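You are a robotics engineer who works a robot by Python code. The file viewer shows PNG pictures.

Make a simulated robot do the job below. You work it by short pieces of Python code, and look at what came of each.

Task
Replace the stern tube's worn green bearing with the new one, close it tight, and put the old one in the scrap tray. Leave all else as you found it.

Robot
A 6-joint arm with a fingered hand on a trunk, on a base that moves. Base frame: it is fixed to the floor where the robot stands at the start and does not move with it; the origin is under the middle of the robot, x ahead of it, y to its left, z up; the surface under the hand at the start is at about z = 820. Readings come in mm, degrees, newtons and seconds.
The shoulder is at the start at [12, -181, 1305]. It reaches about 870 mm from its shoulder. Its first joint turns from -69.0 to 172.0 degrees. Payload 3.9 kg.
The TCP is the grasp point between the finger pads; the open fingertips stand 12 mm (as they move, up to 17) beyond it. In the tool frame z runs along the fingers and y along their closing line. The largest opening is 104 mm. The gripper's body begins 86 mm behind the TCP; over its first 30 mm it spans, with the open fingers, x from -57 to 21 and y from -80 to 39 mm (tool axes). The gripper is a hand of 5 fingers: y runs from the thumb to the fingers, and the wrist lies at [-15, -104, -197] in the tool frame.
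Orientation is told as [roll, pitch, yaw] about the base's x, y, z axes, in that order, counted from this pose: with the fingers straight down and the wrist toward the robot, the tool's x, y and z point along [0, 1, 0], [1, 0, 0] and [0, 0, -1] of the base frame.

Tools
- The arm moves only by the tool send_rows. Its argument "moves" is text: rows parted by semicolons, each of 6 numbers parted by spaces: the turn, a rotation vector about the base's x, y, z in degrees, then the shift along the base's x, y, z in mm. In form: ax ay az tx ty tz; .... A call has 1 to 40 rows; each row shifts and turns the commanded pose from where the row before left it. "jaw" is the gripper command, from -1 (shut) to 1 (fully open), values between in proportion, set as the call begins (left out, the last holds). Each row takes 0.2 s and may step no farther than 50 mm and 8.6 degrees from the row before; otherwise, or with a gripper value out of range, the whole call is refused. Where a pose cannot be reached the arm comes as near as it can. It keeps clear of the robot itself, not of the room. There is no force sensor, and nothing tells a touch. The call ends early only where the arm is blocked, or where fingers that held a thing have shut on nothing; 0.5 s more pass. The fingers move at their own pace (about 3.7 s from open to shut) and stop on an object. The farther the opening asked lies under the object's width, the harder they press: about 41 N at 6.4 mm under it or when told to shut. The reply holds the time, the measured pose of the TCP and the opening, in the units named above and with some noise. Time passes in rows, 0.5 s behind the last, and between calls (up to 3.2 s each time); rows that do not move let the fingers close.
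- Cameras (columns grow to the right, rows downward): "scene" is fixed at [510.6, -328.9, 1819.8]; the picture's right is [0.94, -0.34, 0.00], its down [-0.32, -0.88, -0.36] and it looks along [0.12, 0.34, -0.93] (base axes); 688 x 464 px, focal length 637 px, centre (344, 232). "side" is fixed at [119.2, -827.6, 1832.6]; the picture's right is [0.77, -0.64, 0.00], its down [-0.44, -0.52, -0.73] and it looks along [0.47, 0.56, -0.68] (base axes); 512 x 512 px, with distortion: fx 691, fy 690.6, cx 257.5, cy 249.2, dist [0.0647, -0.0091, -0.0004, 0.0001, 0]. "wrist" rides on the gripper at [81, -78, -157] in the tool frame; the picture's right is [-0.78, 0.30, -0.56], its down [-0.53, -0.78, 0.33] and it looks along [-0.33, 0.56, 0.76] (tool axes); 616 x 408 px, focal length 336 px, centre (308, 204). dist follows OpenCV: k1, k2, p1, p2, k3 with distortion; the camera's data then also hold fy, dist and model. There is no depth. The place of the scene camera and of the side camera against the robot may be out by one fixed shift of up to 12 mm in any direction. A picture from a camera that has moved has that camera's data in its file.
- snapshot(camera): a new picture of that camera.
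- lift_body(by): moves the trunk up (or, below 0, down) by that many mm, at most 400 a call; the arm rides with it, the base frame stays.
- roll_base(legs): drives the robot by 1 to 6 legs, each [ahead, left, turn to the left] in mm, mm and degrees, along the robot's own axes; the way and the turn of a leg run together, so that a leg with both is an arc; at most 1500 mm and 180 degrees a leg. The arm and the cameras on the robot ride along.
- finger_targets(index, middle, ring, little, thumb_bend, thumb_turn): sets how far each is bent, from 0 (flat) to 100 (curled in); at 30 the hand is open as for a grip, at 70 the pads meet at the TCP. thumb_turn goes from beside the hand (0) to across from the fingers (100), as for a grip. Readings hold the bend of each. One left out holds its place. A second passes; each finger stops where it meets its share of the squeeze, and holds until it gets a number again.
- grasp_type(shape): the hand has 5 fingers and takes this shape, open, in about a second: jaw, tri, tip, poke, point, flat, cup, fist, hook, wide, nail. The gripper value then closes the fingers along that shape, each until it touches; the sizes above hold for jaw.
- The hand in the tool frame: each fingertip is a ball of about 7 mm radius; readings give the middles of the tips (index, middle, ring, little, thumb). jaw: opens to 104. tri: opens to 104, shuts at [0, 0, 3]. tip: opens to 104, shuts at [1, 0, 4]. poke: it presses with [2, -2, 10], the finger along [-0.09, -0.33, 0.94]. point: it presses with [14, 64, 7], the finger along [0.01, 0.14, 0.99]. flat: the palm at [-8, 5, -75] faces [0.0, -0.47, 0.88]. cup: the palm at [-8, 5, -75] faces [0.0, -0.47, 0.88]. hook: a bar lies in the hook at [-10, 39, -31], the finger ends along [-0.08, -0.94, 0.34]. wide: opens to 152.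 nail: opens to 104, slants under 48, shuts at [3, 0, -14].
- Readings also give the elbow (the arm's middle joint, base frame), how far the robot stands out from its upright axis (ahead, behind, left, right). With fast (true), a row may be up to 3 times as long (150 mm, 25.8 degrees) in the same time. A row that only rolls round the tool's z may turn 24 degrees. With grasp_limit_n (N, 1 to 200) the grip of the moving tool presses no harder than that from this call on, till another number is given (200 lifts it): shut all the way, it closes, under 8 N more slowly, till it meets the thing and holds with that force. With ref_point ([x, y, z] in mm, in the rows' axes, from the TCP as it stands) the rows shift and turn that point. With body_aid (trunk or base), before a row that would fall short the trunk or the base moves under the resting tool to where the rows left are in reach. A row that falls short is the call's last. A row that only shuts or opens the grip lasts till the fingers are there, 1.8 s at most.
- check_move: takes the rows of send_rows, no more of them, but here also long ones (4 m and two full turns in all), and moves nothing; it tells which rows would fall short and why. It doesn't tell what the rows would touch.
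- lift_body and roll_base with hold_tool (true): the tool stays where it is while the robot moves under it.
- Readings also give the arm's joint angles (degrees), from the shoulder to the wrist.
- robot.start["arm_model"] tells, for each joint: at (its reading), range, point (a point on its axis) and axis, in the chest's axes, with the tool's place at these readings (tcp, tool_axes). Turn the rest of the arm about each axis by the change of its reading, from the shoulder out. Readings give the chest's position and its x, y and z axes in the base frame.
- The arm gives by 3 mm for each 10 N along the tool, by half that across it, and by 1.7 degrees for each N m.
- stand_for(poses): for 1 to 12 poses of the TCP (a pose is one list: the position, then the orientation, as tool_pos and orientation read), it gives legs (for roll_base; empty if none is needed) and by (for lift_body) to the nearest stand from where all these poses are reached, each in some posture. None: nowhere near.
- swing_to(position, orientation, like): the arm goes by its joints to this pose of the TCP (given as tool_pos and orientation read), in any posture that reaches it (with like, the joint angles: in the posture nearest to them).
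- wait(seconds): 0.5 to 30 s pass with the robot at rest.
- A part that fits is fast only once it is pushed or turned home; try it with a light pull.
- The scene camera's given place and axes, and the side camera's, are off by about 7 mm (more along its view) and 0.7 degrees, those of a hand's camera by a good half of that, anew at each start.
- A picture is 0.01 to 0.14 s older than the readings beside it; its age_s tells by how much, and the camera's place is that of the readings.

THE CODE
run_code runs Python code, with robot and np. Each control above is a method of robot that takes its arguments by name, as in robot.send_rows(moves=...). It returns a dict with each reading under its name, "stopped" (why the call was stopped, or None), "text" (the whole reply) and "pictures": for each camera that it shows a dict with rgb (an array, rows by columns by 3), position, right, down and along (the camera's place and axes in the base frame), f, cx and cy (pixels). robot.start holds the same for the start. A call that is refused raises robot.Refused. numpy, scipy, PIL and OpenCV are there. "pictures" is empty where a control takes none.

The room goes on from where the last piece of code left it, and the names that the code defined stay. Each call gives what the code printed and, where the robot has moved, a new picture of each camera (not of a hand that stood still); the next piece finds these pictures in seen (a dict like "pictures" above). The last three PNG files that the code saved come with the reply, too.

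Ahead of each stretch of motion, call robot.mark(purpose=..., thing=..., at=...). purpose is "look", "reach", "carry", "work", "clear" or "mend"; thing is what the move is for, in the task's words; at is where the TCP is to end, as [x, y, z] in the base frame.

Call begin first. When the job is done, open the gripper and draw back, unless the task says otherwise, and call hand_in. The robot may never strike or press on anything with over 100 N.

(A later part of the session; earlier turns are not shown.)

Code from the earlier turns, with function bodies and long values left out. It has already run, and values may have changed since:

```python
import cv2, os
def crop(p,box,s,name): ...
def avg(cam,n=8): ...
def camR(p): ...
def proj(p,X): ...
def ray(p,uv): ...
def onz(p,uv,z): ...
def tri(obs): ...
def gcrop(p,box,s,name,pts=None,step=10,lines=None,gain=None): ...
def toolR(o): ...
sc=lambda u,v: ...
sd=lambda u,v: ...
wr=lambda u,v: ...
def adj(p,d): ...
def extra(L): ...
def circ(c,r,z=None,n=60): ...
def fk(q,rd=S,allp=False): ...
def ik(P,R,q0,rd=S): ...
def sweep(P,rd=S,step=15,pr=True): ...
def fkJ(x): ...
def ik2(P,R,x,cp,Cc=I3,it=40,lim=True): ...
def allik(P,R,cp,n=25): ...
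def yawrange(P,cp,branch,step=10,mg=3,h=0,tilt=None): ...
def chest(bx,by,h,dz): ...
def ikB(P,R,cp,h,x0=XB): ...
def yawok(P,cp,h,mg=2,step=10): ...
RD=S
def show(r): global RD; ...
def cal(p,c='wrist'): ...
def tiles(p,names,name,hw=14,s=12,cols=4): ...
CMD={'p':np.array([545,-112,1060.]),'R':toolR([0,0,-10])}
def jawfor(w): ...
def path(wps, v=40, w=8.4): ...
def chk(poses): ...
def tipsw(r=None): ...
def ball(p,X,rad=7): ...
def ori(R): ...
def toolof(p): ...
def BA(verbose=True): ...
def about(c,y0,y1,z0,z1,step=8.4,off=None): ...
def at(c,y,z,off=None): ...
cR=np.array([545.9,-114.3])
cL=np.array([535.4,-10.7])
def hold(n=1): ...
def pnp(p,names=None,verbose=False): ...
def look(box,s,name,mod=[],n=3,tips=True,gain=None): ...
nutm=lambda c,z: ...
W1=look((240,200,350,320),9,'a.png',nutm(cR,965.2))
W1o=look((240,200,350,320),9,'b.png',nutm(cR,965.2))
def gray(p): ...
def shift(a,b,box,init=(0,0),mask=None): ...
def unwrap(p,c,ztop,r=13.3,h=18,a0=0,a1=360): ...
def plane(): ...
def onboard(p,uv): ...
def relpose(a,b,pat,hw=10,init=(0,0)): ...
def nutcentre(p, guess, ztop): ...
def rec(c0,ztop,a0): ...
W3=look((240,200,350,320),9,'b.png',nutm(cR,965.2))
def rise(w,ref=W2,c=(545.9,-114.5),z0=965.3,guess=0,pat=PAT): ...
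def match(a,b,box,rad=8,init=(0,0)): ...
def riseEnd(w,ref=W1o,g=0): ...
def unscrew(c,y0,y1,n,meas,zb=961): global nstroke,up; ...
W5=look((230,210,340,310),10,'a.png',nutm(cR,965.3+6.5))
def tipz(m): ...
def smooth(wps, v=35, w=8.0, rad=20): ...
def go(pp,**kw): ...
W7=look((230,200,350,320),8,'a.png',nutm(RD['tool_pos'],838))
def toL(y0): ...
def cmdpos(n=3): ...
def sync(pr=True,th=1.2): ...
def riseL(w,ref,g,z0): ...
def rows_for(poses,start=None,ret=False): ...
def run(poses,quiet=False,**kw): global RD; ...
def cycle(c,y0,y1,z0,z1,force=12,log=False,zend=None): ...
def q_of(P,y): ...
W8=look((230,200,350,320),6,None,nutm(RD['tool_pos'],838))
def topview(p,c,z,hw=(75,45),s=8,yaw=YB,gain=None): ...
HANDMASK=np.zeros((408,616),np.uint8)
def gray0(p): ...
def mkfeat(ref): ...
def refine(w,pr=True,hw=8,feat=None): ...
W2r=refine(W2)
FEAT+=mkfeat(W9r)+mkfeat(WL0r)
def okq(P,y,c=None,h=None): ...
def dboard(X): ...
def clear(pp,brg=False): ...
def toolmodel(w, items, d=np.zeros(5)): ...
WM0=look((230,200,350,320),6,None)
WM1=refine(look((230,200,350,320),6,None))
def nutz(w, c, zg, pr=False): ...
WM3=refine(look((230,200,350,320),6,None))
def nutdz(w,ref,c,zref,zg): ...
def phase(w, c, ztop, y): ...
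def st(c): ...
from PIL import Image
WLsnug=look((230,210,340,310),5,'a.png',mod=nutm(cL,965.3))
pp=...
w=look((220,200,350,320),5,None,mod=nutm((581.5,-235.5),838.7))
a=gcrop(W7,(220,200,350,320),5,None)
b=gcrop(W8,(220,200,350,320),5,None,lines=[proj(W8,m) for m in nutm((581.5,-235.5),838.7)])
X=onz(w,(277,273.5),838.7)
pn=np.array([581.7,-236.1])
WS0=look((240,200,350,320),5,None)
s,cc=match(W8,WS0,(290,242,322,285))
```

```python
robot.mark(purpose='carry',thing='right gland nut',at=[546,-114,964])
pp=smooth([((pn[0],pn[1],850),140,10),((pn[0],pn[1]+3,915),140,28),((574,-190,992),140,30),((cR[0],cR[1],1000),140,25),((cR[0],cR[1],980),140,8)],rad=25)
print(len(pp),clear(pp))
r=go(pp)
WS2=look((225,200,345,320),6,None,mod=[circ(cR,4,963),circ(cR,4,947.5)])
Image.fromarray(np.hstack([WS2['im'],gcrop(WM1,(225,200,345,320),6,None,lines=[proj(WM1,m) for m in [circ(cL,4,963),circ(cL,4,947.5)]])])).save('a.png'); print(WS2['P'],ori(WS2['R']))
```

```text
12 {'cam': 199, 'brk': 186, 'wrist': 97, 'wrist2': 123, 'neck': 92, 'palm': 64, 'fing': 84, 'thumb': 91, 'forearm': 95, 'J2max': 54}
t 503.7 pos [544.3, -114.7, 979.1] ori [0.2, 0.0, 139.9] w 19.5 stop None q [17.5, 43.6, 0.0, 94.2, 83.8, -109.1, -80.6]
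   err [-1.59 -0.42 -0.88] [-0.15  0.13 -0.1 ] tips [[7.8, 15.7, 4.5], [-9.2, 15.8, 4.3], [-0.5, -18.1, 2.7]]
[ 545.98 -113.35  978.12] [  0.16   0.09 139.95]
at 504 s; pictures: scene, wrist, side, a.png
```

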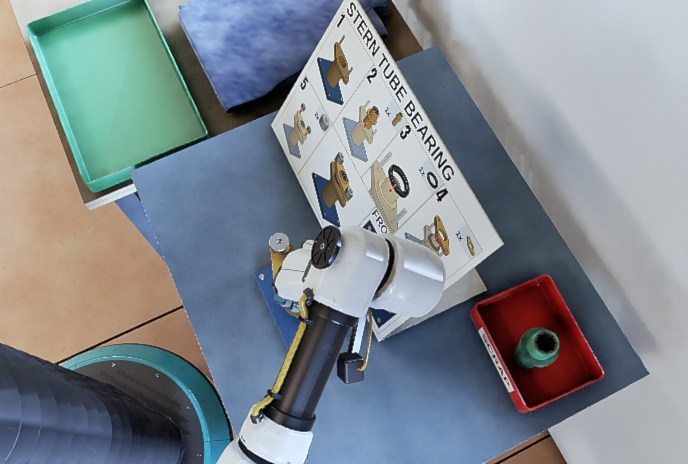

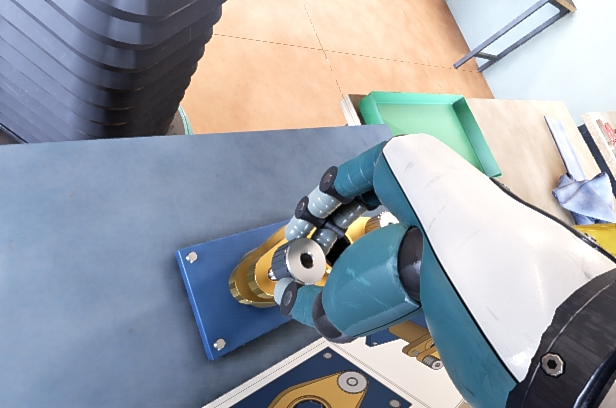

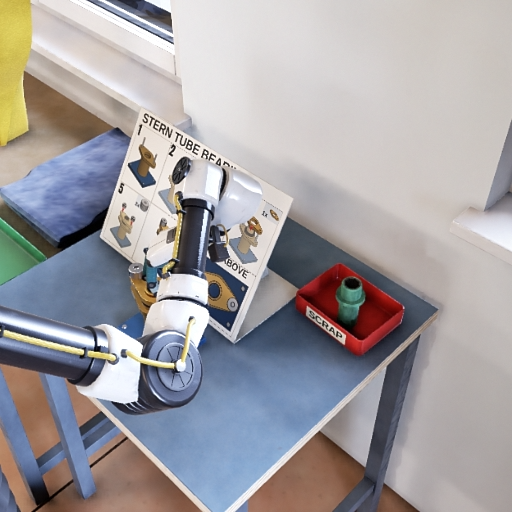

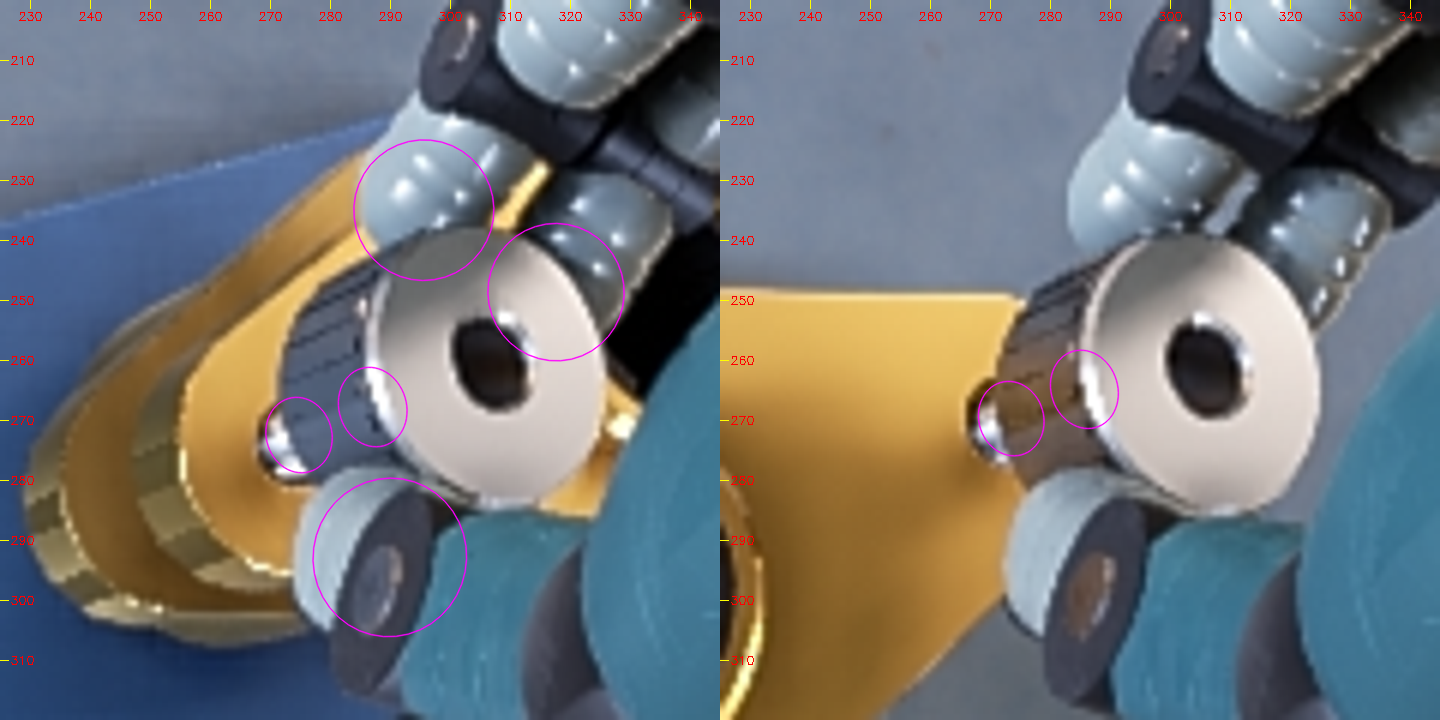

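```python
ims=[gcrop(q,(170,230,330,370),4,None) for q in (WS2,W1o,W5)]
Image.fromarray(np.hstack(ims)).save('a.png')
# features on the base plate and flange, taken from the earlier picture with the nut on this stud
for ref,zt in ((W1o,965.3),(W1,965.3),(W3,965.3)):
    print(ref['P'])
print(type(FEAT),len(FEAT),[ (f[1],f[2]) for f in FEAT if f[2][2]==1])
Xn=onz(WS2,(307.2,260.3),WS2['P'][2]+5.0); print('nut',Xn,(Xn-WS2['P'])@WS2['R'])
print('stud',onz(WS2,(274.0,274.0),947.5))
Xn=onz(WM1,(306.5,261),WM1['P'][2]+4.7); print('L nut',Xn, 'stud',onz(WM1,(272.2,269.8),947.5))
```

```text
[ 547.75 -113.61  961.06]
[ 545.95 -114.05  961.01]
[ 546.74 -113.58  960.47]
<class 'list'> 251 [(array([494.69,  -6.81, 832.69]), array([0., 0., 1.])), (array([ 506.71, -126.24,  832.69]), array([0., 0., 1.])), (array([573.73,   1.15, 834.22]), array([0., 0., 1.]))]
nut [ 545.84 -113.02  983.12] [-0.15  0.31 -5.  ]
stud [ 546.69 -115.22  947.5 ]
L nut [537.69 -10.63 984.56] stud [535.23 -11.71 947.5 ]
at 504 s; pictures: a.png
```

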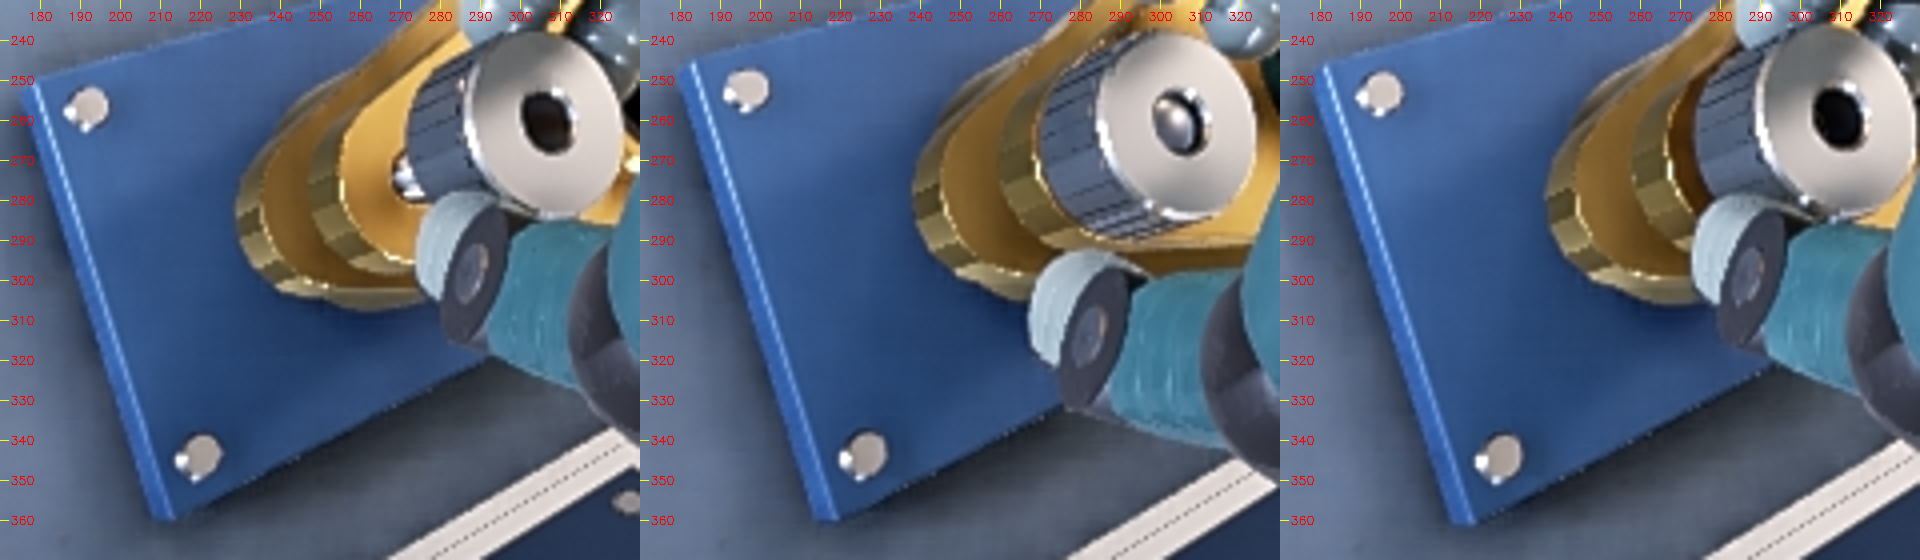

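```python
up=np.array([0,0,1.])
def featsfrom(ref,extra):
    F=[]
    for _,P,n in FEAT:
        if n[2]==1 or (P-ref['position'])@ref['along']<50: continue
        u,v=proj(ref,P)[0]
        if 12<u<600 and 12<v<395 and not HANDMASK[int(v),int(u)]: F.append((ref,P,n))
    for uv,z in extra: F.append((ref,onz(ref,uv,z),up))
    return F
F140=featsfrom(W1o,[((196.5,252.5),832.7),((226,344),832.7),((184,247),831),((218,358),831),((247,288),922),((245,265),925),((256,296),922)])
print(len(F140))
w2=refine(WS2,feat=F140)
S=onz(W1o,(305.5,260.5),965.3); print('stud by W1o',S)
Xn=onz(w2,(307.2,260.3),w2['P'][2]+5.0); print('nut',Xn,'need',S-Xn, 'stud base',onz(w2,(274,274),947.5))
print([ (HANDMASK[int(v),int(u)]) for u,v in [proj(WS2,f[1])[0] for f in F140[-7:]]])
```

```text
7
refine n 6 rms 0.44 tool [ 547.37 -113.81  978.42] [  0.14   0.01 140.01] | read [ 545.98 -113.35  978.12] [  0.16   0.09 139.95]
stud by W1o [ 547.44 -113.93  965.3 ]
nut [ 547.24 -113.49  983.42] need [  0.21  -0.45 -18.12] stud base [ 548.04 -115.46  947.5 ]
[np.uint8(0), np.uint8(0), np.uint8(0), np.uint8(0), np.uint8(0), np.uint8(0), np.uint8(0)]
at 504 s; pictures: none, as the robot has not moved
```

```python
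c1=np.array([cR[0]+0.3,cR[1]-0.6])
r=go(path([((c1[0],c1[1],977),140,3),((c1[0],c1[1],970),140,2.5)]))
WS3=look((225,200,345,320),6,None); print(match(WS2,WS3,(290,242,322,282)))
w3=refine(WS3,feat=F140)
s,cc=match(WS2,WS3,(290,242,322,282))
if np.abs(s).max()<1.6:
    r=go(path([((c1[0],c1[1],964),140,2.0)]))
    WS4=look((225,200,345,320),6,None); print(match(WS2,WS4,(290,242,322,282))); w4=refine(WS4,feat=F140)
    Image.fromarray(np.hstack([WS3['im'],WS4['im']])).save('a.png')
else: Image.fromarray(np.hstack([WS2['im'],WS3['im']])).save('a.png')
```

```text
t 505.0 pos [546.4, -114.0, 970.6] ori [0.2, 0.0, 140.0] w 19.8 stop None q [17.0, 42.8, 0.0, 93.6, 82.5, -108.7, -81.7]
   err [0.21 0.88 0.62] [-0.15  0.13 -0.  ] tips [[7.8, 15.7, 4.5], [-9.2, 15.8, 4.3], [-0.5, -18.1, 2.7]]
(array([0.13, 0.37], dtype=float32), 0.99)
refine n 7 rms 0.61 tool [ 547.12 -113.57  969.35] [  0.29  -0.03 140.02] | read [ 547.52 -112.82  969.85] [  0.09   0.21 139.92]
t 505.9 pos [545.4, -115.5, 964.9] ori [0.2, 0.0, 140.0] w 19.9 stop None q [17.0, 42.2, 0.0, 92.8, 81.8, -108.6, -82.6]
   err [-0.79 -0.62  0.92] [-0.15  0.13 -0.  ] tips [[7.8, 15.7, 4.5], [-9.2, 15.8, 4.3], [-0.3, -19.5, 3.0]]
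(array([0.19, 0.44], dtype=float32), 0.988)
refine n 7 rms 0.45 tool [ 547.33 -114.08  965.4 ] [  0.16   0.1  139.99] | read [ 545.97 -113.77  963.51] [  0.09   0.17 140.11]
at 506 s; pictures: scene, wrist, side, a.png
```

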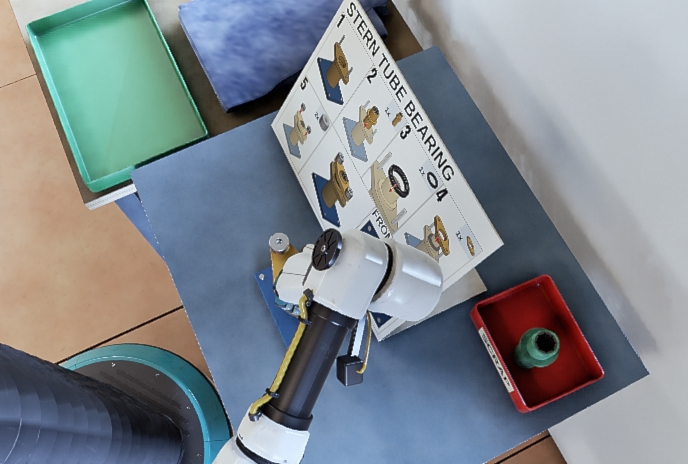

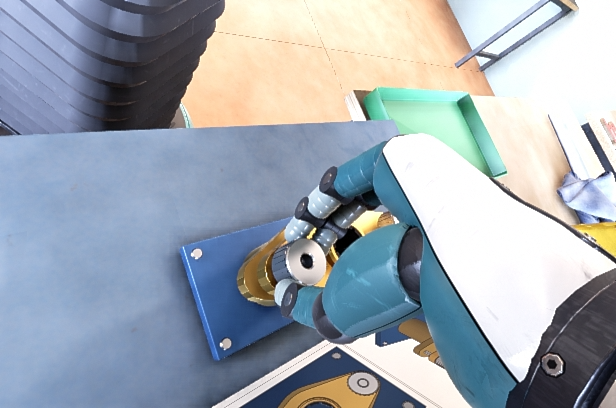

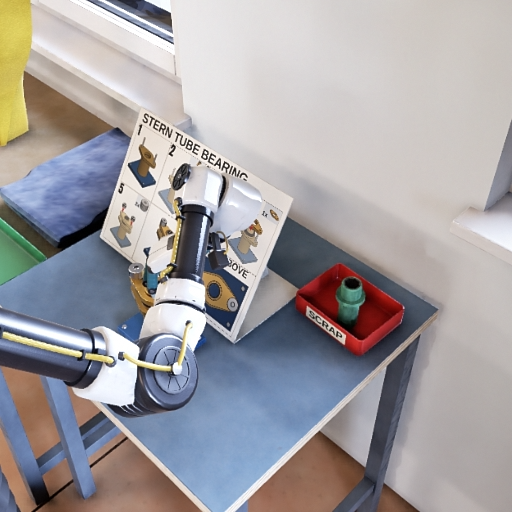

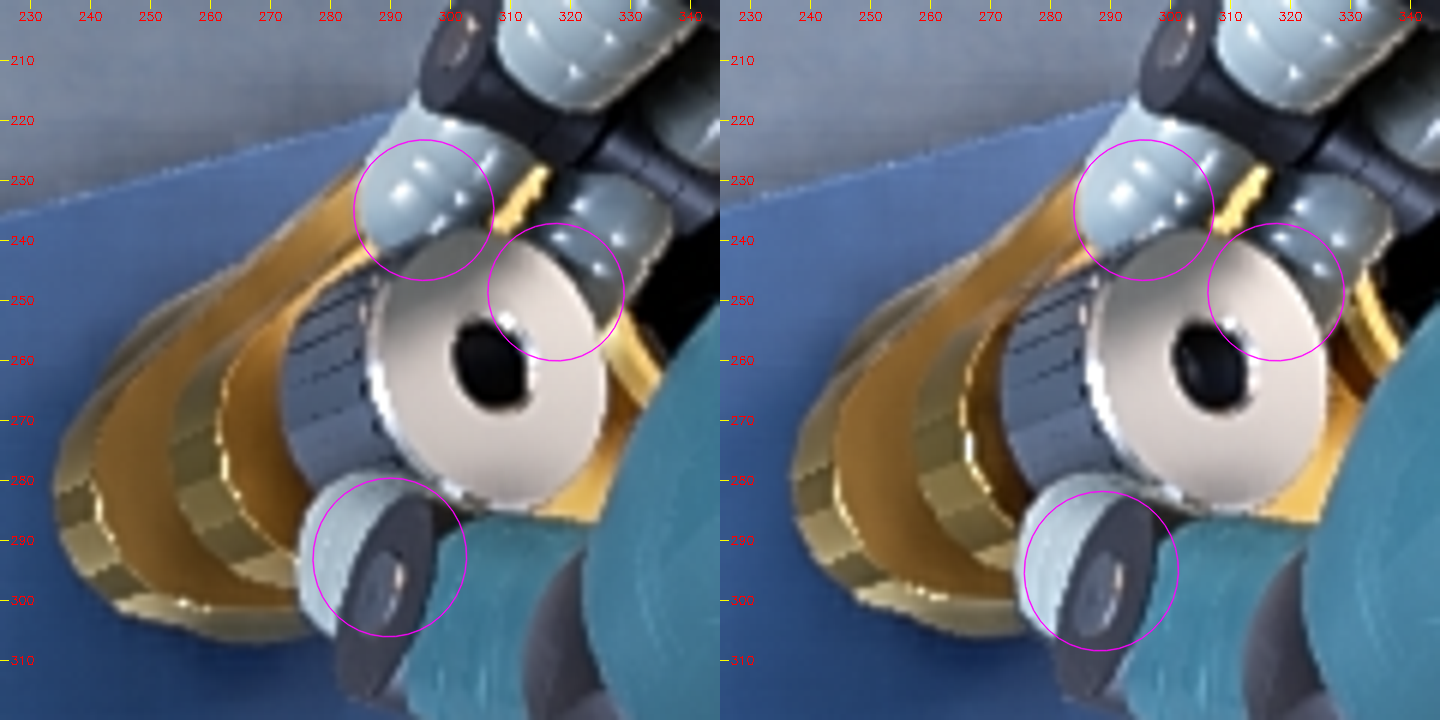

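```python
robot.mark(purpose='work',thing='right gland nut',at=[546,-114,961])
print(riseEnd(WS4,g=5))
c2=np.array([cR[0]+0.2,cR[1]-0.3])
r=go(about(c2,140,-40,964,963.3,step=8.45))
WS5=refine(look((225,200,345,320),6,None))
print('rise',nutdz(WS5,W2r,cR,965.3,969.7), 'top centre',onz(WS5,(306.5,261),969.7))
Image.fromarray(np.hstack([WS5['im'],gcrop(WM3,(225,200,345,320),6,None)])).save('a.png')
```

```text
(4.47, 0.918, 0.959)
t 510.7 pos [546.1, -114.2, 964.2] ori [0.6, 0.2, -40.1] w 21.0 stop None q [8.2, 6.5, 0.0, 106.8, -31.2, -106.2, 70.7]
   err [0.01 0.38 0.92] [ 0.59 -0.23 -0.1 ] tips [[8.5, 15.9, 2.3], [-8.4, 17.0, 4.0], [1.2, -18.6, 3.4]]
refine n 88 rms 0.25 tool [ 545.25 -114.38  964.19] [  0.34   0.35 -39.93] | read [ 543.98 -115.13  963.98] [  0.38   0.4  -40.03]
rise (3.65, -0.24, 0.947) top centre [ 545.07 -113.78  969.7 ]
at 511 s; pictures: scene, wrist, side, a.png
```

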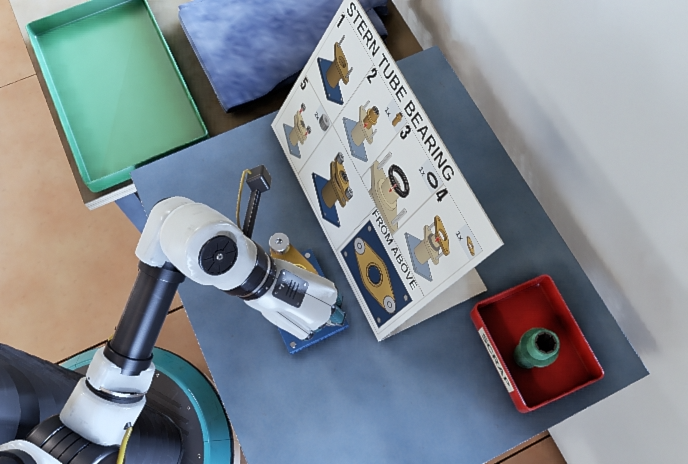

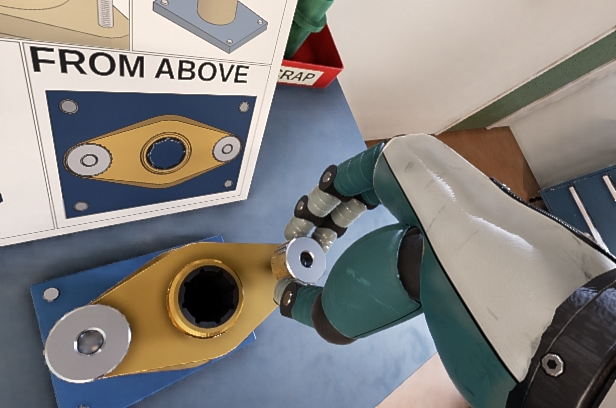

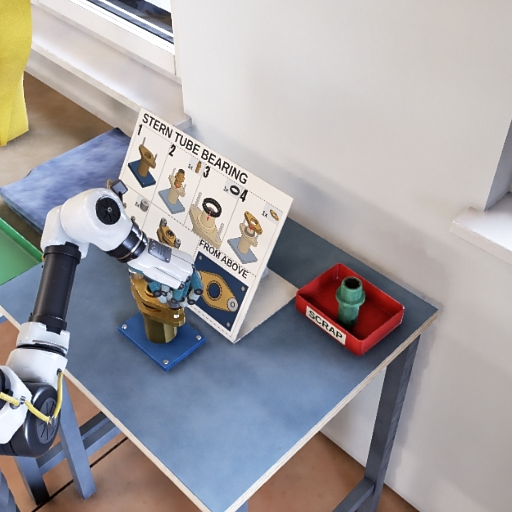

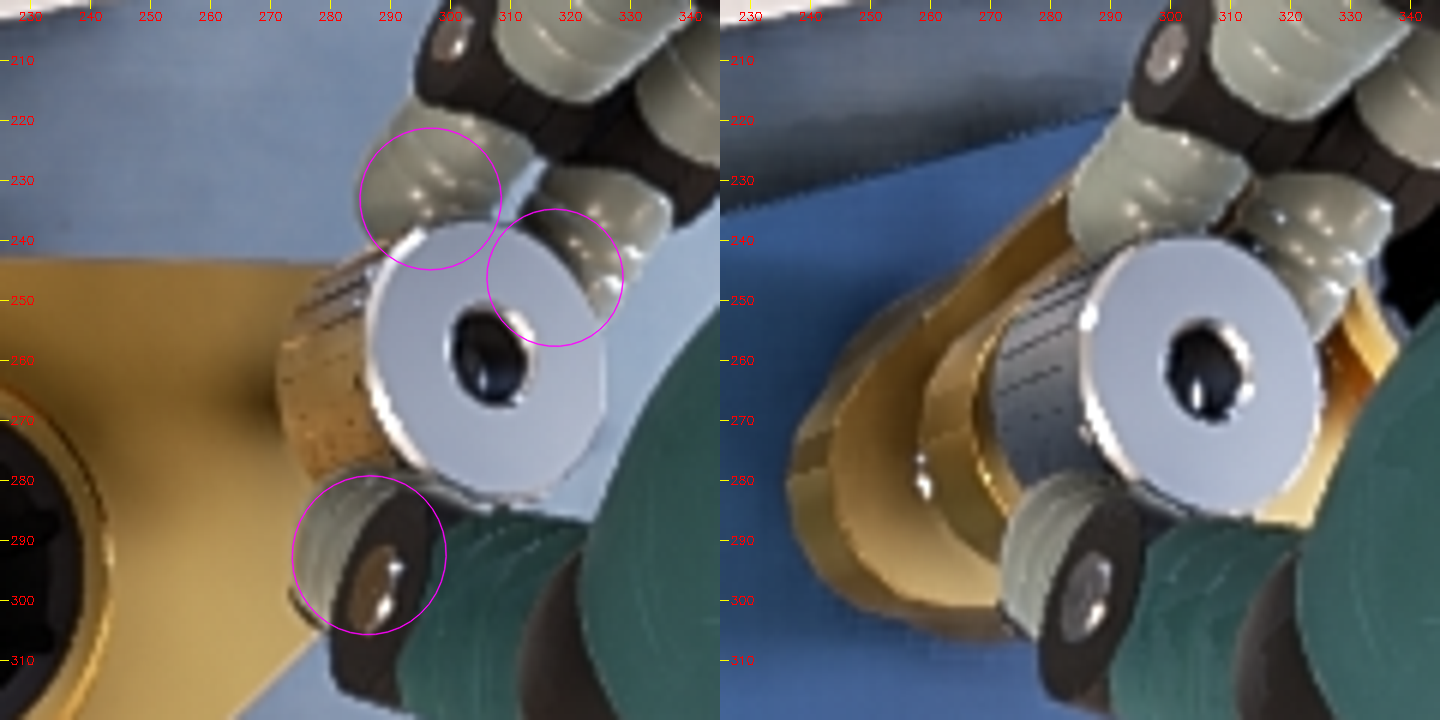

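```python
upv=4.2; LOGS=[]
for k in range(4):
    r=cycle(cR,140,-40,960.8+upv,960.8+upv-1.2); upv-=0.625
    w=refine(look((240,210,340,310),4,None,n=2,tips=False),pr=False); LOGS.append(w)
    print(k,r['t'],'up',upv,'rise',nutdz(w,W2r,cR,965.3,965.3+upv),nutdz(w,WS5,cR,969.5,965.3+upv),'vis',w['P'],r['orientation'],[r['fingertips'][j] for j in(0,1,4)])
    if r['fingertips'][4][0]<-3.2: break
Image.fromarray(np.hstack([q['im'] for q in LOGS])).save('a.png')
```

```text
0 523.4 up 3.575 rise (3.2, -0.58, 0.955) (3.75, -0.07, 0.969) vis [ 545.98 -114.21  964.2 ] [0.6, 0.1, -40.3] [[9.9, 15.4, 3.9], [-8.3, 16.1, 4.0], [-1.0, -19.0, 2.7]]
1 536.2 up 2.95 rise (2.49, -0.53, 0.95) (3.03, -0.12, 0.976) vis [ 546.34 -114.69  964.3 ] [0.5, -0.2, -40.3] [[8.7, 15.0, 5.3], [-8.3, 14.3, 3.4], [-1.8, -18.9, 1.6]]
2 549.4 up 2.325 rise (2.04, -0.44, 0.944) (2.53, 0.14, 0.972) vis [ 545.75 -114.54  962.99] [0.3, -0.2, -40.1] [[8.8, 16.0, 4.0], [-9.1, 16.3, 3.1], [0.7, -19.4, 3.4]]
3 562.1 up 1.7000000000000002 rise (1.23, -0.66, 0.94) (1.76, -0.52, 0.962) vis [ 545.6  -114.87  962.56] [0.4, 0.0, -40.1] [[9.9, 15.3, 5.0], [-8.6, 15.0, 4.2], [1.1, -18.5, 2.4]]
at 562 s; pictures: scene, wrist, side, a.png
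```

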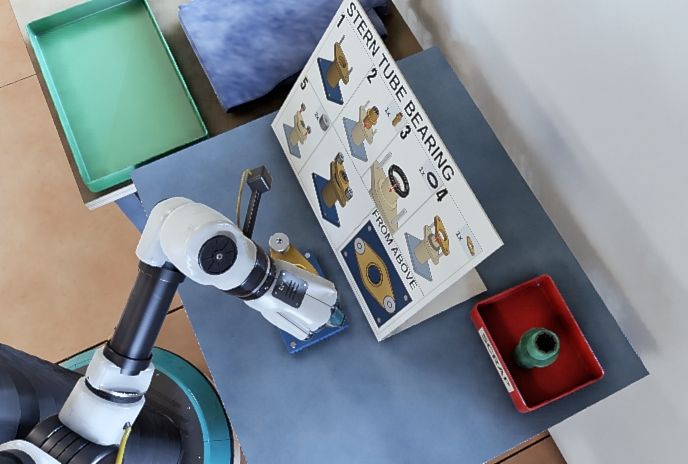

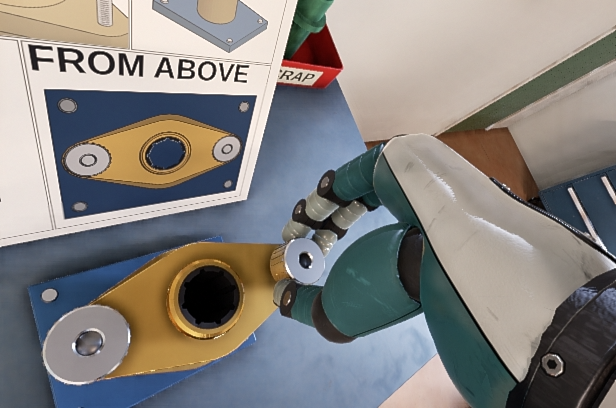

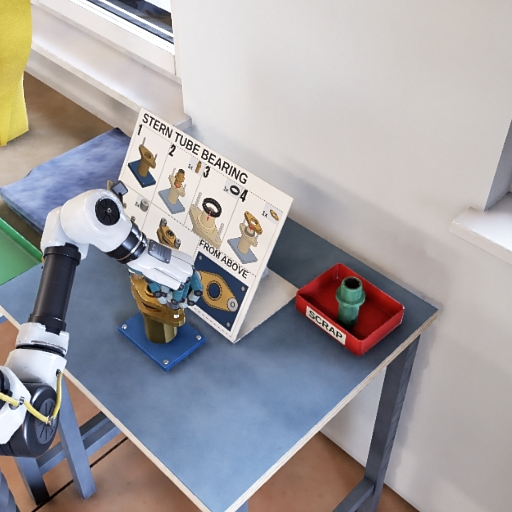

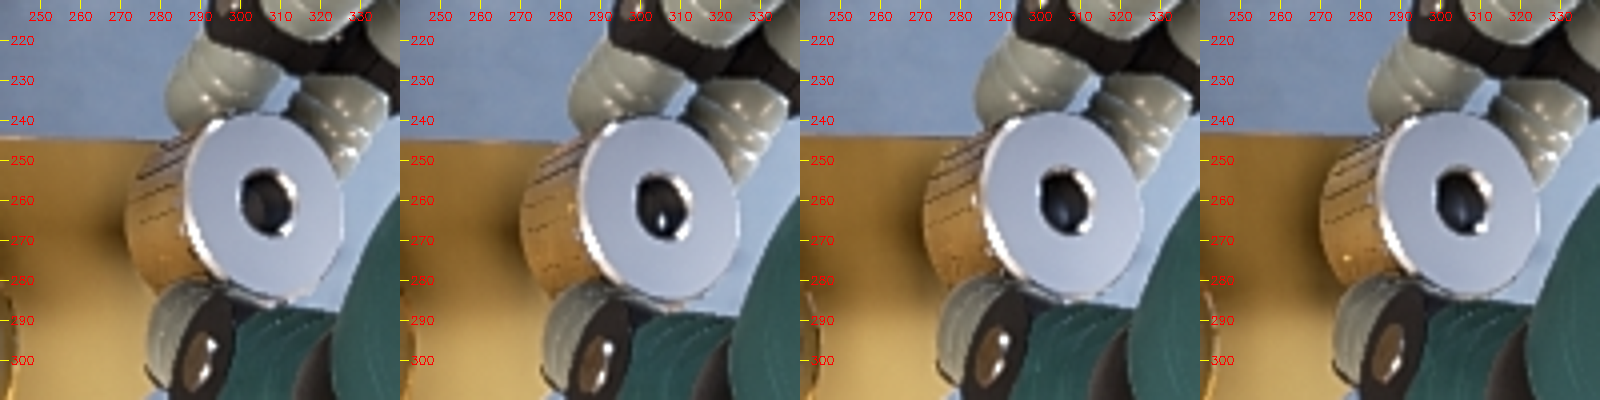

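```python
for k in range(2):
    r=cycle(cR,140,-40,960.8+upv,960.8+upv-1.2); upv-=0.625
    w=refine(look((240,210,340,310),4,None,n=2,tips=False),pr=False); LOGS.append(w)
    print(k,r['t'],'up',upv,'rise',nutdz(w,W2r,cR,965.3,965.3+upv),nutdz(w,WS5,cR,969.5,965.3+upv),'vis',w['P'],r['orientation'],[r['fingertips'][j] for j in(0,1,4)])
    if r['fingertips'][4][0]<-3.2: break
Image.fromarray(np.hstack([q['im'] for q in LOGS[-2:]]+[gcrop(W2r,(240,210,340,310),4,None),gcrop(WLsnug,(240,210,340,310),4,None)])).save('a.png')
```

```text
0 575.6 up 1.0750000000000002 rise (0.58, -0.48, 0.957) (1.12, 0.04, 0.969) vis [ 545.86 -114.99  961.  ] [0.4, -0.1, -40.0] [[8.2, 15.9, 4.7], [-9.8, 15.3, 3.7], [0.0, -20.2, 3.4]]
1 588.6 up 0.4500000000000002 rise (-0.23, -0.62, 0.946) (0.27, -0.14, 0.973) vis [ 546.17 -115.6   961.07] [0.4, -0.1, -39.8] [[9.5, 14.5, 4.4], [-9.4, 15.6, 3.5], [-0.5, -19.9, 3.7]]
at 589 s; pictures: scene, wrist, side, a.png
```

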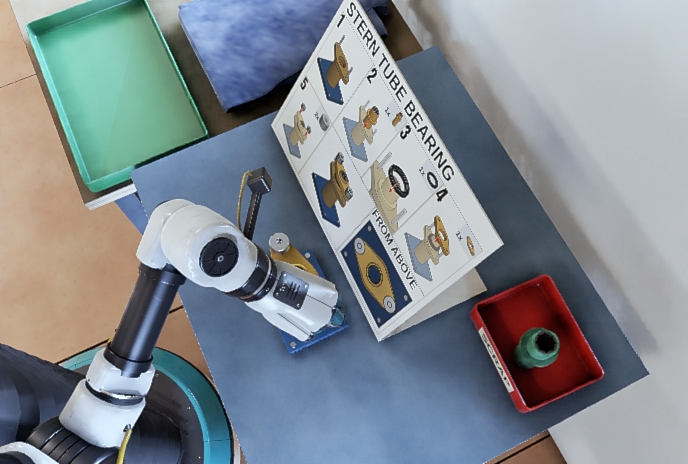

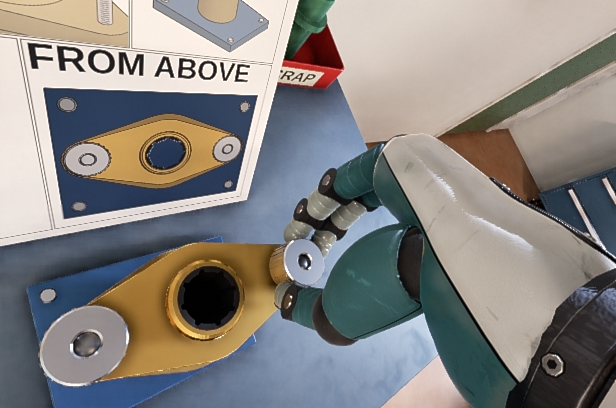

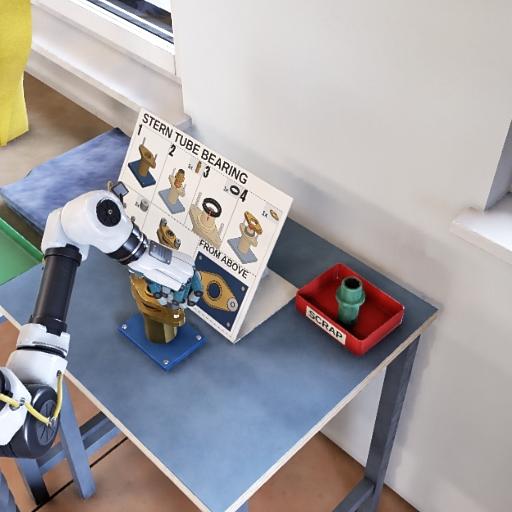

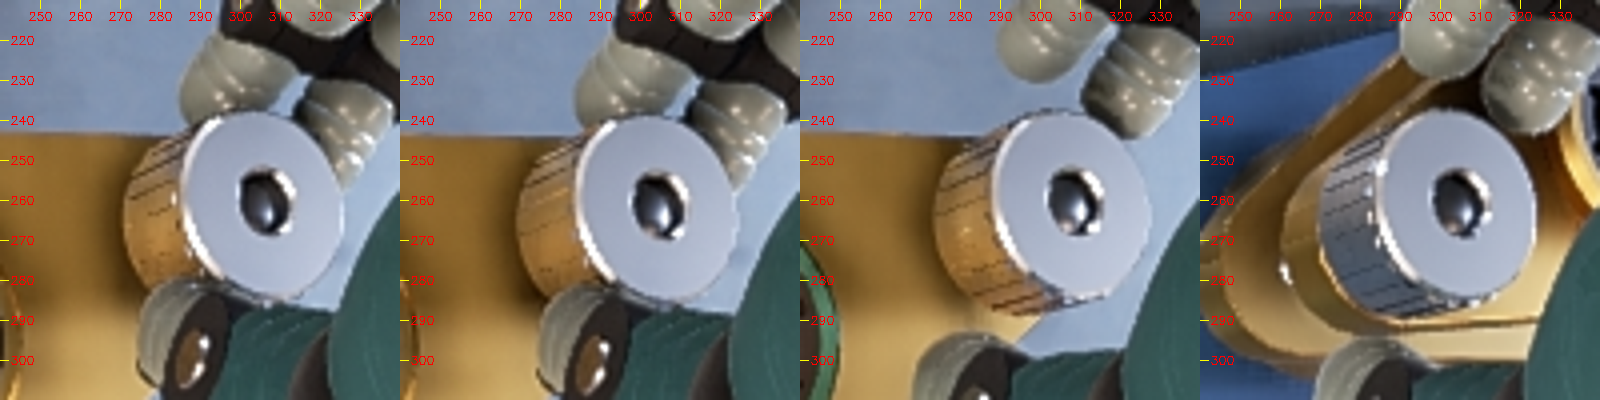

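```python
r=run(hold(1),jaw=jawfor(40),quiet=True); sync()
r=go(about(cR,-40,140,CMD['p'][2],960.9,step=8.45),quiet=True)
r=run(hold(1),jaw=-1,grasp_limit_n=200)
y=140; z=960.9; L8=[]
for y1,z1 in ((65,960.5),(10,960.3),(-40,960.1)):
    r=go(about(cR,y,y1,z,z1,step=8.45)); y,z=y1,z1
    w=look((240,210,340,310),5,None,n=2,tips=False); L8.append(w)
    if r['fingertips'][4][0]<-3.5: break
Image.fromarray(np.hstack([q['im'] for q in L8])).save('a.png'); print(y)
```

```text
t 596.5 pos [546.2, -112.7, 959.4] ori [0.3, 0.0, 139.9] w 16.0 stop None q [17.2, 41.5, 0.0, 91.9, 80.9, -108.6, -83.2]
   err [ 0.31  1.58 -1.48] [-0.23  0.19 -0.1 ] tips [[7.7, 15.2, 4.1], [-11.5, 13.0, 3.3], [0.9, -18.4, 2.3]]
t 599.0 pos [550.6, -116.7, 961.1] ori [0.0, 0.1, 65.0] w 13.8 stop None q [-16.7, 59.3, 0.0, 119.3, 53.3, -52.5, 2.9]
   err [ 4.71 -2.42  0.62] [-0.09  0.04  0.  ] tips [[9.0, 17.0, 4.4], [-8.8, 11.6, 3.1], [8.0, -17.2, 1.6]]
t 600.8 pos [546.3, -120.1, 959.2] ori [-0.2, 0.0, 10.0] w 14.4 stop None q [-6.9, 24.2, 0.0, 121.6, 0.0, -84.9, 41.6]
   err [ 0.41 -5.82 -1.08] [-0.2  -0.03 -0.  ] tips [[6.8, 18.9, 3.1], [-9.9, 10.4, 3.2], [6.2, -16.7, 2.4]]
t 602.4 pos [544.0, -116.1, 958.4] ori [0.2, -0.3, -39.9] w 13.7 stop None q [7.7, 6.1, 0.0, 106.1, -32.1, -105.1, 70.9]
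   err [-1.89 -1.82 -1.68] [-0.04 -0.36  0.1 ] tips [[11.8, 13.8, 3.0], [-9.8, 14.8, 2.8], [-3.3, -15.9, 1.9]]
-40
at 602 s; pictures: scene, wrist, side, a.png
```

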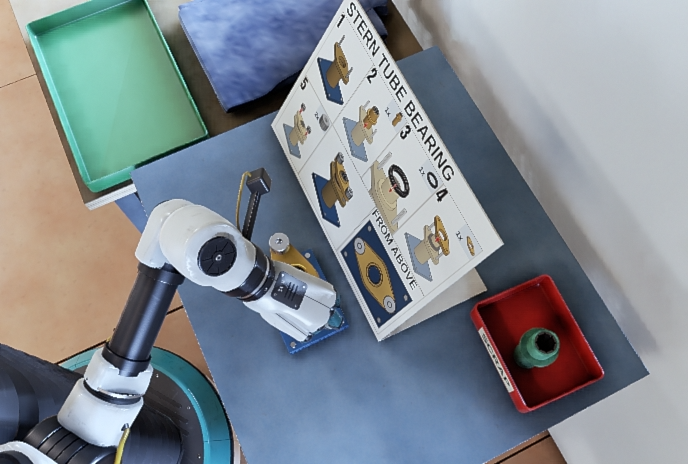

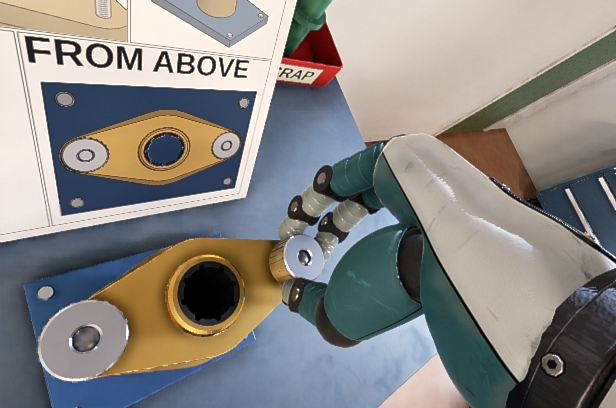

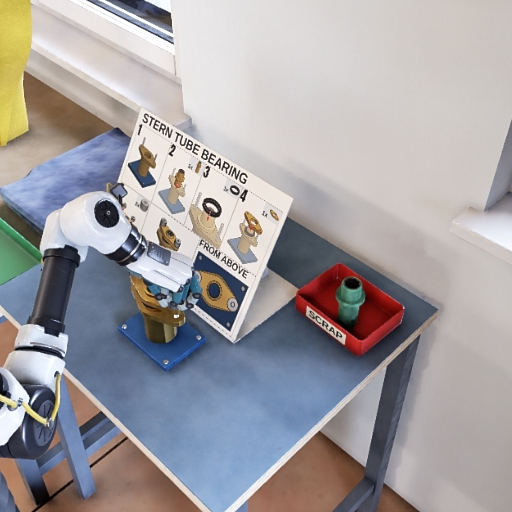

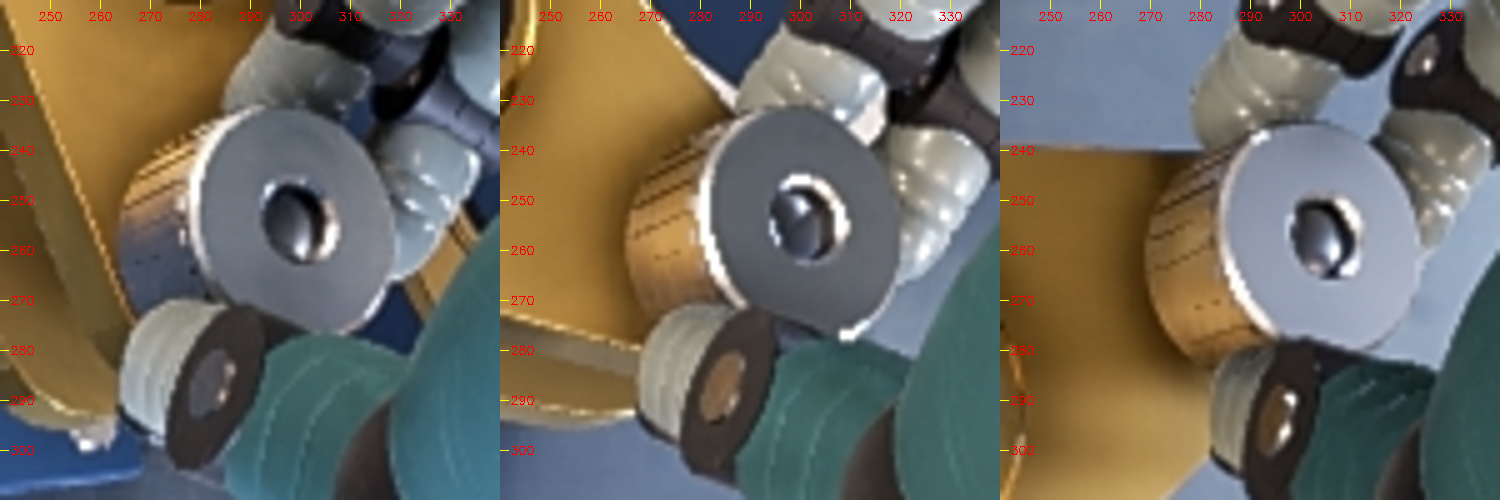

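```python
print([l for l in RD['text'].split('\n') if 'allow' in l])
for ye in (-46,-50,-55,-60):
    print(ye,robot.check_move(moves=rows_for(about(cR,-40,ye,960.1,960.1,step=4)))['text'][:200])
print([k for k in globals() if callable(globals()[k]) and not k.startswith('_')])
def holec(w,ref,uv=(306.5,260.3)):
    s,cc=match(ref,w,(296,249,318,272),rad=12); return np.array(uv)+s,cc
def knurl(w,c,yaw,uv=None):
    if uv is None: uv,cc=holec(w,LOGS[-2])
    X=onz(w,uv,965.3)
    v=w['position']-X; a=np.degrees(np.arctan2(v[1],v[0]))
    A=np.arange(a-62,a+25,0.25); aa,zz=np.meshgrid(np.radians(A),np.arange(961.5,951,-0.25))
    P=np.stack([X[0]+13.3*np.cos(aa),X[1]+13.3*np.sin(aa),zz],-1)
    m=proj(w,P.reshape(-1,3)).reshape(*aa.shape,2).astype(np.float32)-0.5
    im=cv2.remap(w['rgb'],m[...,0],m[...,1],cv2.INTER_CUBIC)
    g=np.log(im.astype(float).mean(2).mean(0)+5); from scipy.ndimage import gaussian_filter1d as gf
    g=g-gf(g,24); Z=np.sum(-g*np.hanning(len(g))**.5*np.exp(1j*np.radians(A)*24))
    return round(float(np.degrees(np.angle(Z))/24%15),1),round(float(abs(Z)),1),im,uv
ims=[]
for w in LOGS[-3:]+L8:
    ph,am,im,uv=knurl(w,cR,0); print(ph,am,uv); ims.append(im)
Image.fromarray(np.vstack(ims)).resize((348*3,42*len(ims)*3)).save('a.png')
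```

```text
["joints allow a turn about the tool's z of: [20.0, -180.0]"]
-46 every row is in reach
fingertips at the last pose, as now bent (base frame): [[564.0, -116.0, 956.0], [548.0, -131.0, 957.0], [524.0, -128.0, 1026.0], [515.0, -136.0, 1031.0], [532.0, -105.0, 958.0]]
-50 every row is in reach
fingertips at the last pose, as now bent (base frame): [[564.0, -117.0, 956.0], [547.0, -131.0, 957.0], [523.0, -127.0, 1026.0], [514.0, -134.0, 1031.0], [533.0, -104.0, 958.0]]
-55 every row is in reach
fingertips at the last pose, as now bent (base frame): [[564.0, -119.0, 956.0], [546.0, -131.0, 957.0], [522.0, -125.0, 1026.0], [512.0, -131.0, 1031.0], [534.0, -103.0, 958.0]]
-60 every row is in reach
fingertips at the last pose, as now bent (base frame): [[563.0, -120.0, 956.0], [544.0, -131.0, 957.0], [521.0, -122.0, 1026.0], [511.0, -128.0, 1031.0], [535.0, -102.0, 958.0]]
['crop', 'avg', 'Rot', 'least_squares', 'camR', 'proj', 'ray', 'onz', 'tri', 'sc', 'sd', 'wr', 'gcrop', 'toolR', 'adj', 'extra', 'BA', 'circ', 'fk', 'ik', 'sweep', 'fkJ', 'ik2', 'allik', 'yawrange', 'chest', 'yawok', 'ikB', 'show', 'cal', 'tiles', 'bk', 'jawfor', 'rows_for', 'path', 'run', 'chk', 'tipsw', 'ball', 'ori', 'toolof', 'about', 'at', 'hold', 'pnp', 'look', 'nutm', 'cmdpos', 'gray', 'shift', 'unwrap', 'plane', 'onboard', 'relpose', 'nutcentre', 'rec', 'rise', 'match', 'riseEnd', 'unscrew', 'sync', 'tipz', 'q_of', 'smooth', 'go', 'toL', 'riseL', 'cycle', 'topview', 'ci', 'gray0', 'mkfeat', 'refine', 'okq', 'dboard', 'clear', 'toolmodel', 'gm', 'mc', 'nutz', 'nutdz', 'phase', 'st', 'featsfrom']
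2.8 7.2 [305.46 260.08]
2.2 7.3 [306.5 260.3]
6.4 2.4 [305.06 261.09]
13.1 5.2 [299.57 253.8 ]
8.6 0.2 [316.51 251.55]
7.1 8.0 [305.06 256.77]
at 602 s; pictures: scene, wrist, side, a.png
```

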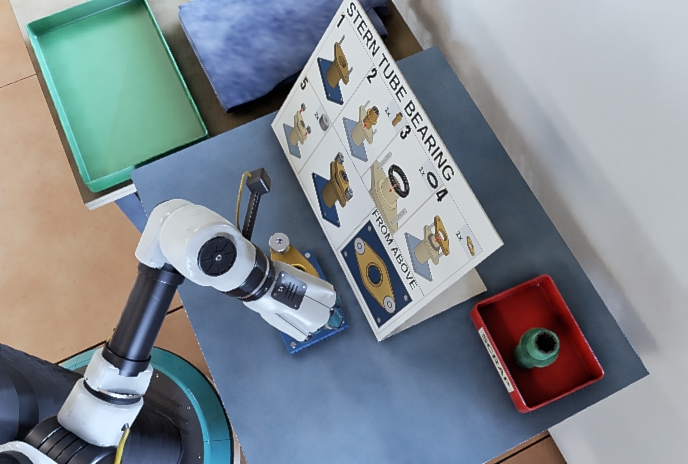

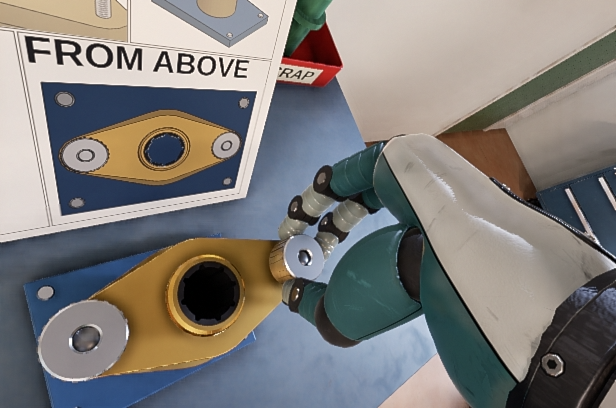

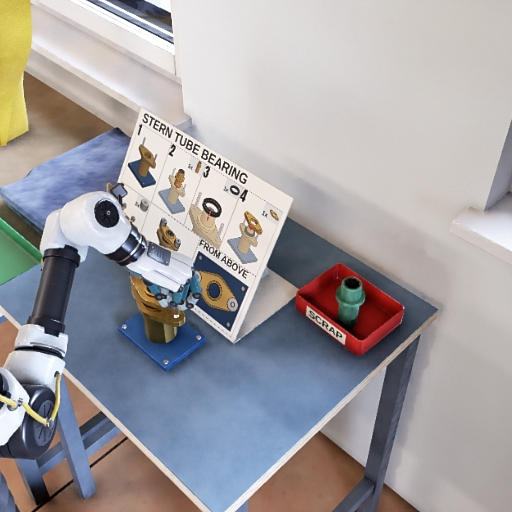

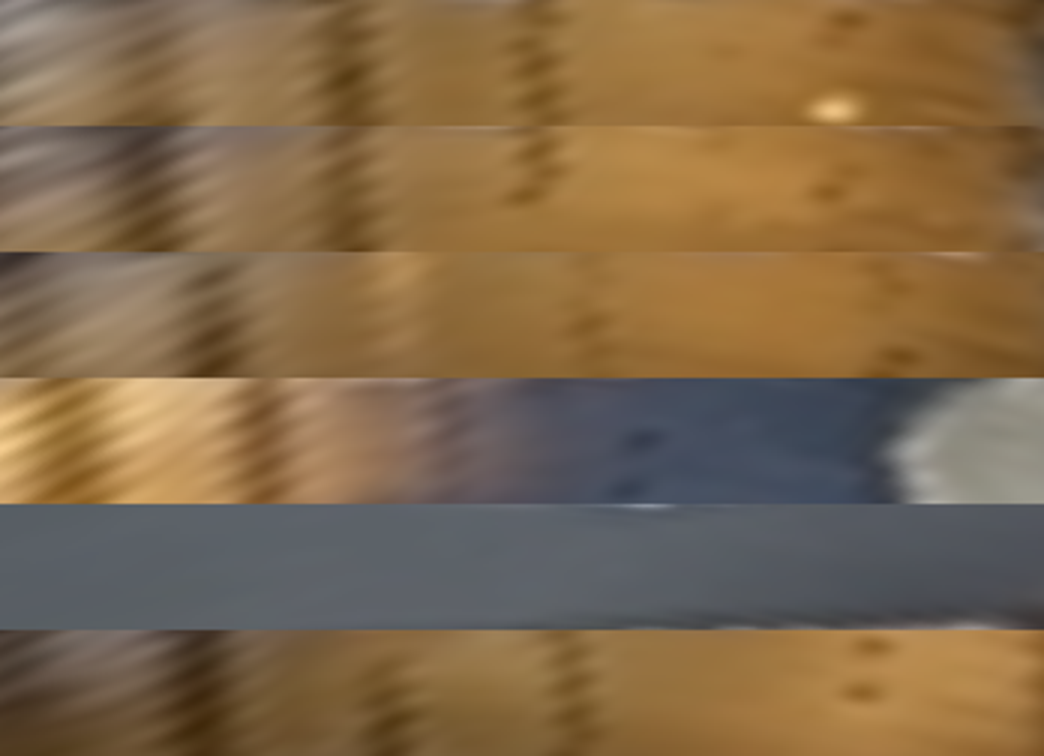

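```python
cl=clear(about(cR,-40,-59,960.1,960.1,step=5)); print(cl)
assert min(v for k,v in cl.items() if k!='J2max')>10
LT=[L8[-1]]; LT[0]['uv']=np.array([305.06,256.77])
def kstep(c):
    w=look((250,215,340,305),4,None,n=3,tips=False); p=LT[-1]; u,v=p['uv'].astype(int)
    s,cc=match(p,w,(u-20,v-20,u+18,v+18),rad=8); w['uv']=p['uv']+s
    ph,am,im,uv=knurl(w,c,0,w['uv']); w['un']=im; LT.append(w); print('   yaw',round(ori(CMD['R'])[2],1),'knurl',ph,am,'uv',w['uv'],cc)
    return ph
for y1 in (-46,-52,-58):
    r=go(about(cR,y,y1,z,z,step=6.1)); y=y1; kstep(cR)
Image.fromarray(np.hstack([q['im'] for q in LT[1:]])).save('a.png')
Image.fromarray(np.vstack([q['un'] for q in LT[1:]])).resize((348*3,42*3*3)).save('b.png')
```

```text
{'cam': 156, 'brk': 208, 'wrist': 230, 'wrist2': 271, 'neck': 210, 'palm': 158, 'fing': 115, 'thumb': 159, 'forearm': 229, 'J2max': 6}
t 603.1 pos [543.5, -116.3, 958.5] ori [0.2, 0.2, -45.6] w 13.6 stop None q [9.4, 5.8, 0.0, 104.0, -33.0, -108.0, 75.2]
   err [-2.39 -2.02 -1.58] [ 0.28 -0.    0.4 ] tips [[11.4, 15.0, 4.2], [-10.0, 13.3, 3.6], [0.5, -17.0, 2.4]]
   yaw -46.0 knurl 13.5 6.8 uv [304.44 256.3 ] 0.926
t 603.7 pos [543.5, -116.2, 958.4] ori [0.1, 0.1, -51.6] w 13.9 stop None q [11.2, 5.4, 0.0, 101.5, -34.2, -110.8, 79.7]
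   err [-2.39 -1.92 -1.68] [ 0.14 -0.02  0.4 ] tips [[10.1, 15.8, 3.9], [-11.6, 13.2, 3.2], [1.5, -18.3, 1.5]]
   yaw -52.0 knurl 6.3 5.6 uv [304.5  256.47] 0.96
t 604.3 pos [543.0, -115.7, 958.6] ori [0.1, 0.3, -57.1] w 13.9 stop None q [12.9, 5.3, 0.0, 99.3, -34.5, -113.7, 84.5]
   err [-2.89 -1.42 -1.48] [0.31 0.08 0.9 ] tips [[10.1, 15.8, 3.9], [-11.6, 13.2, 3.2], [1.5, -18.3, 1.5]]
   yaw -58.0 knurl 0.3 8.7 uv [304.3  256.56] 0.97
at 604 s; pictures: scene, wrist, side, a.png, b.png
```

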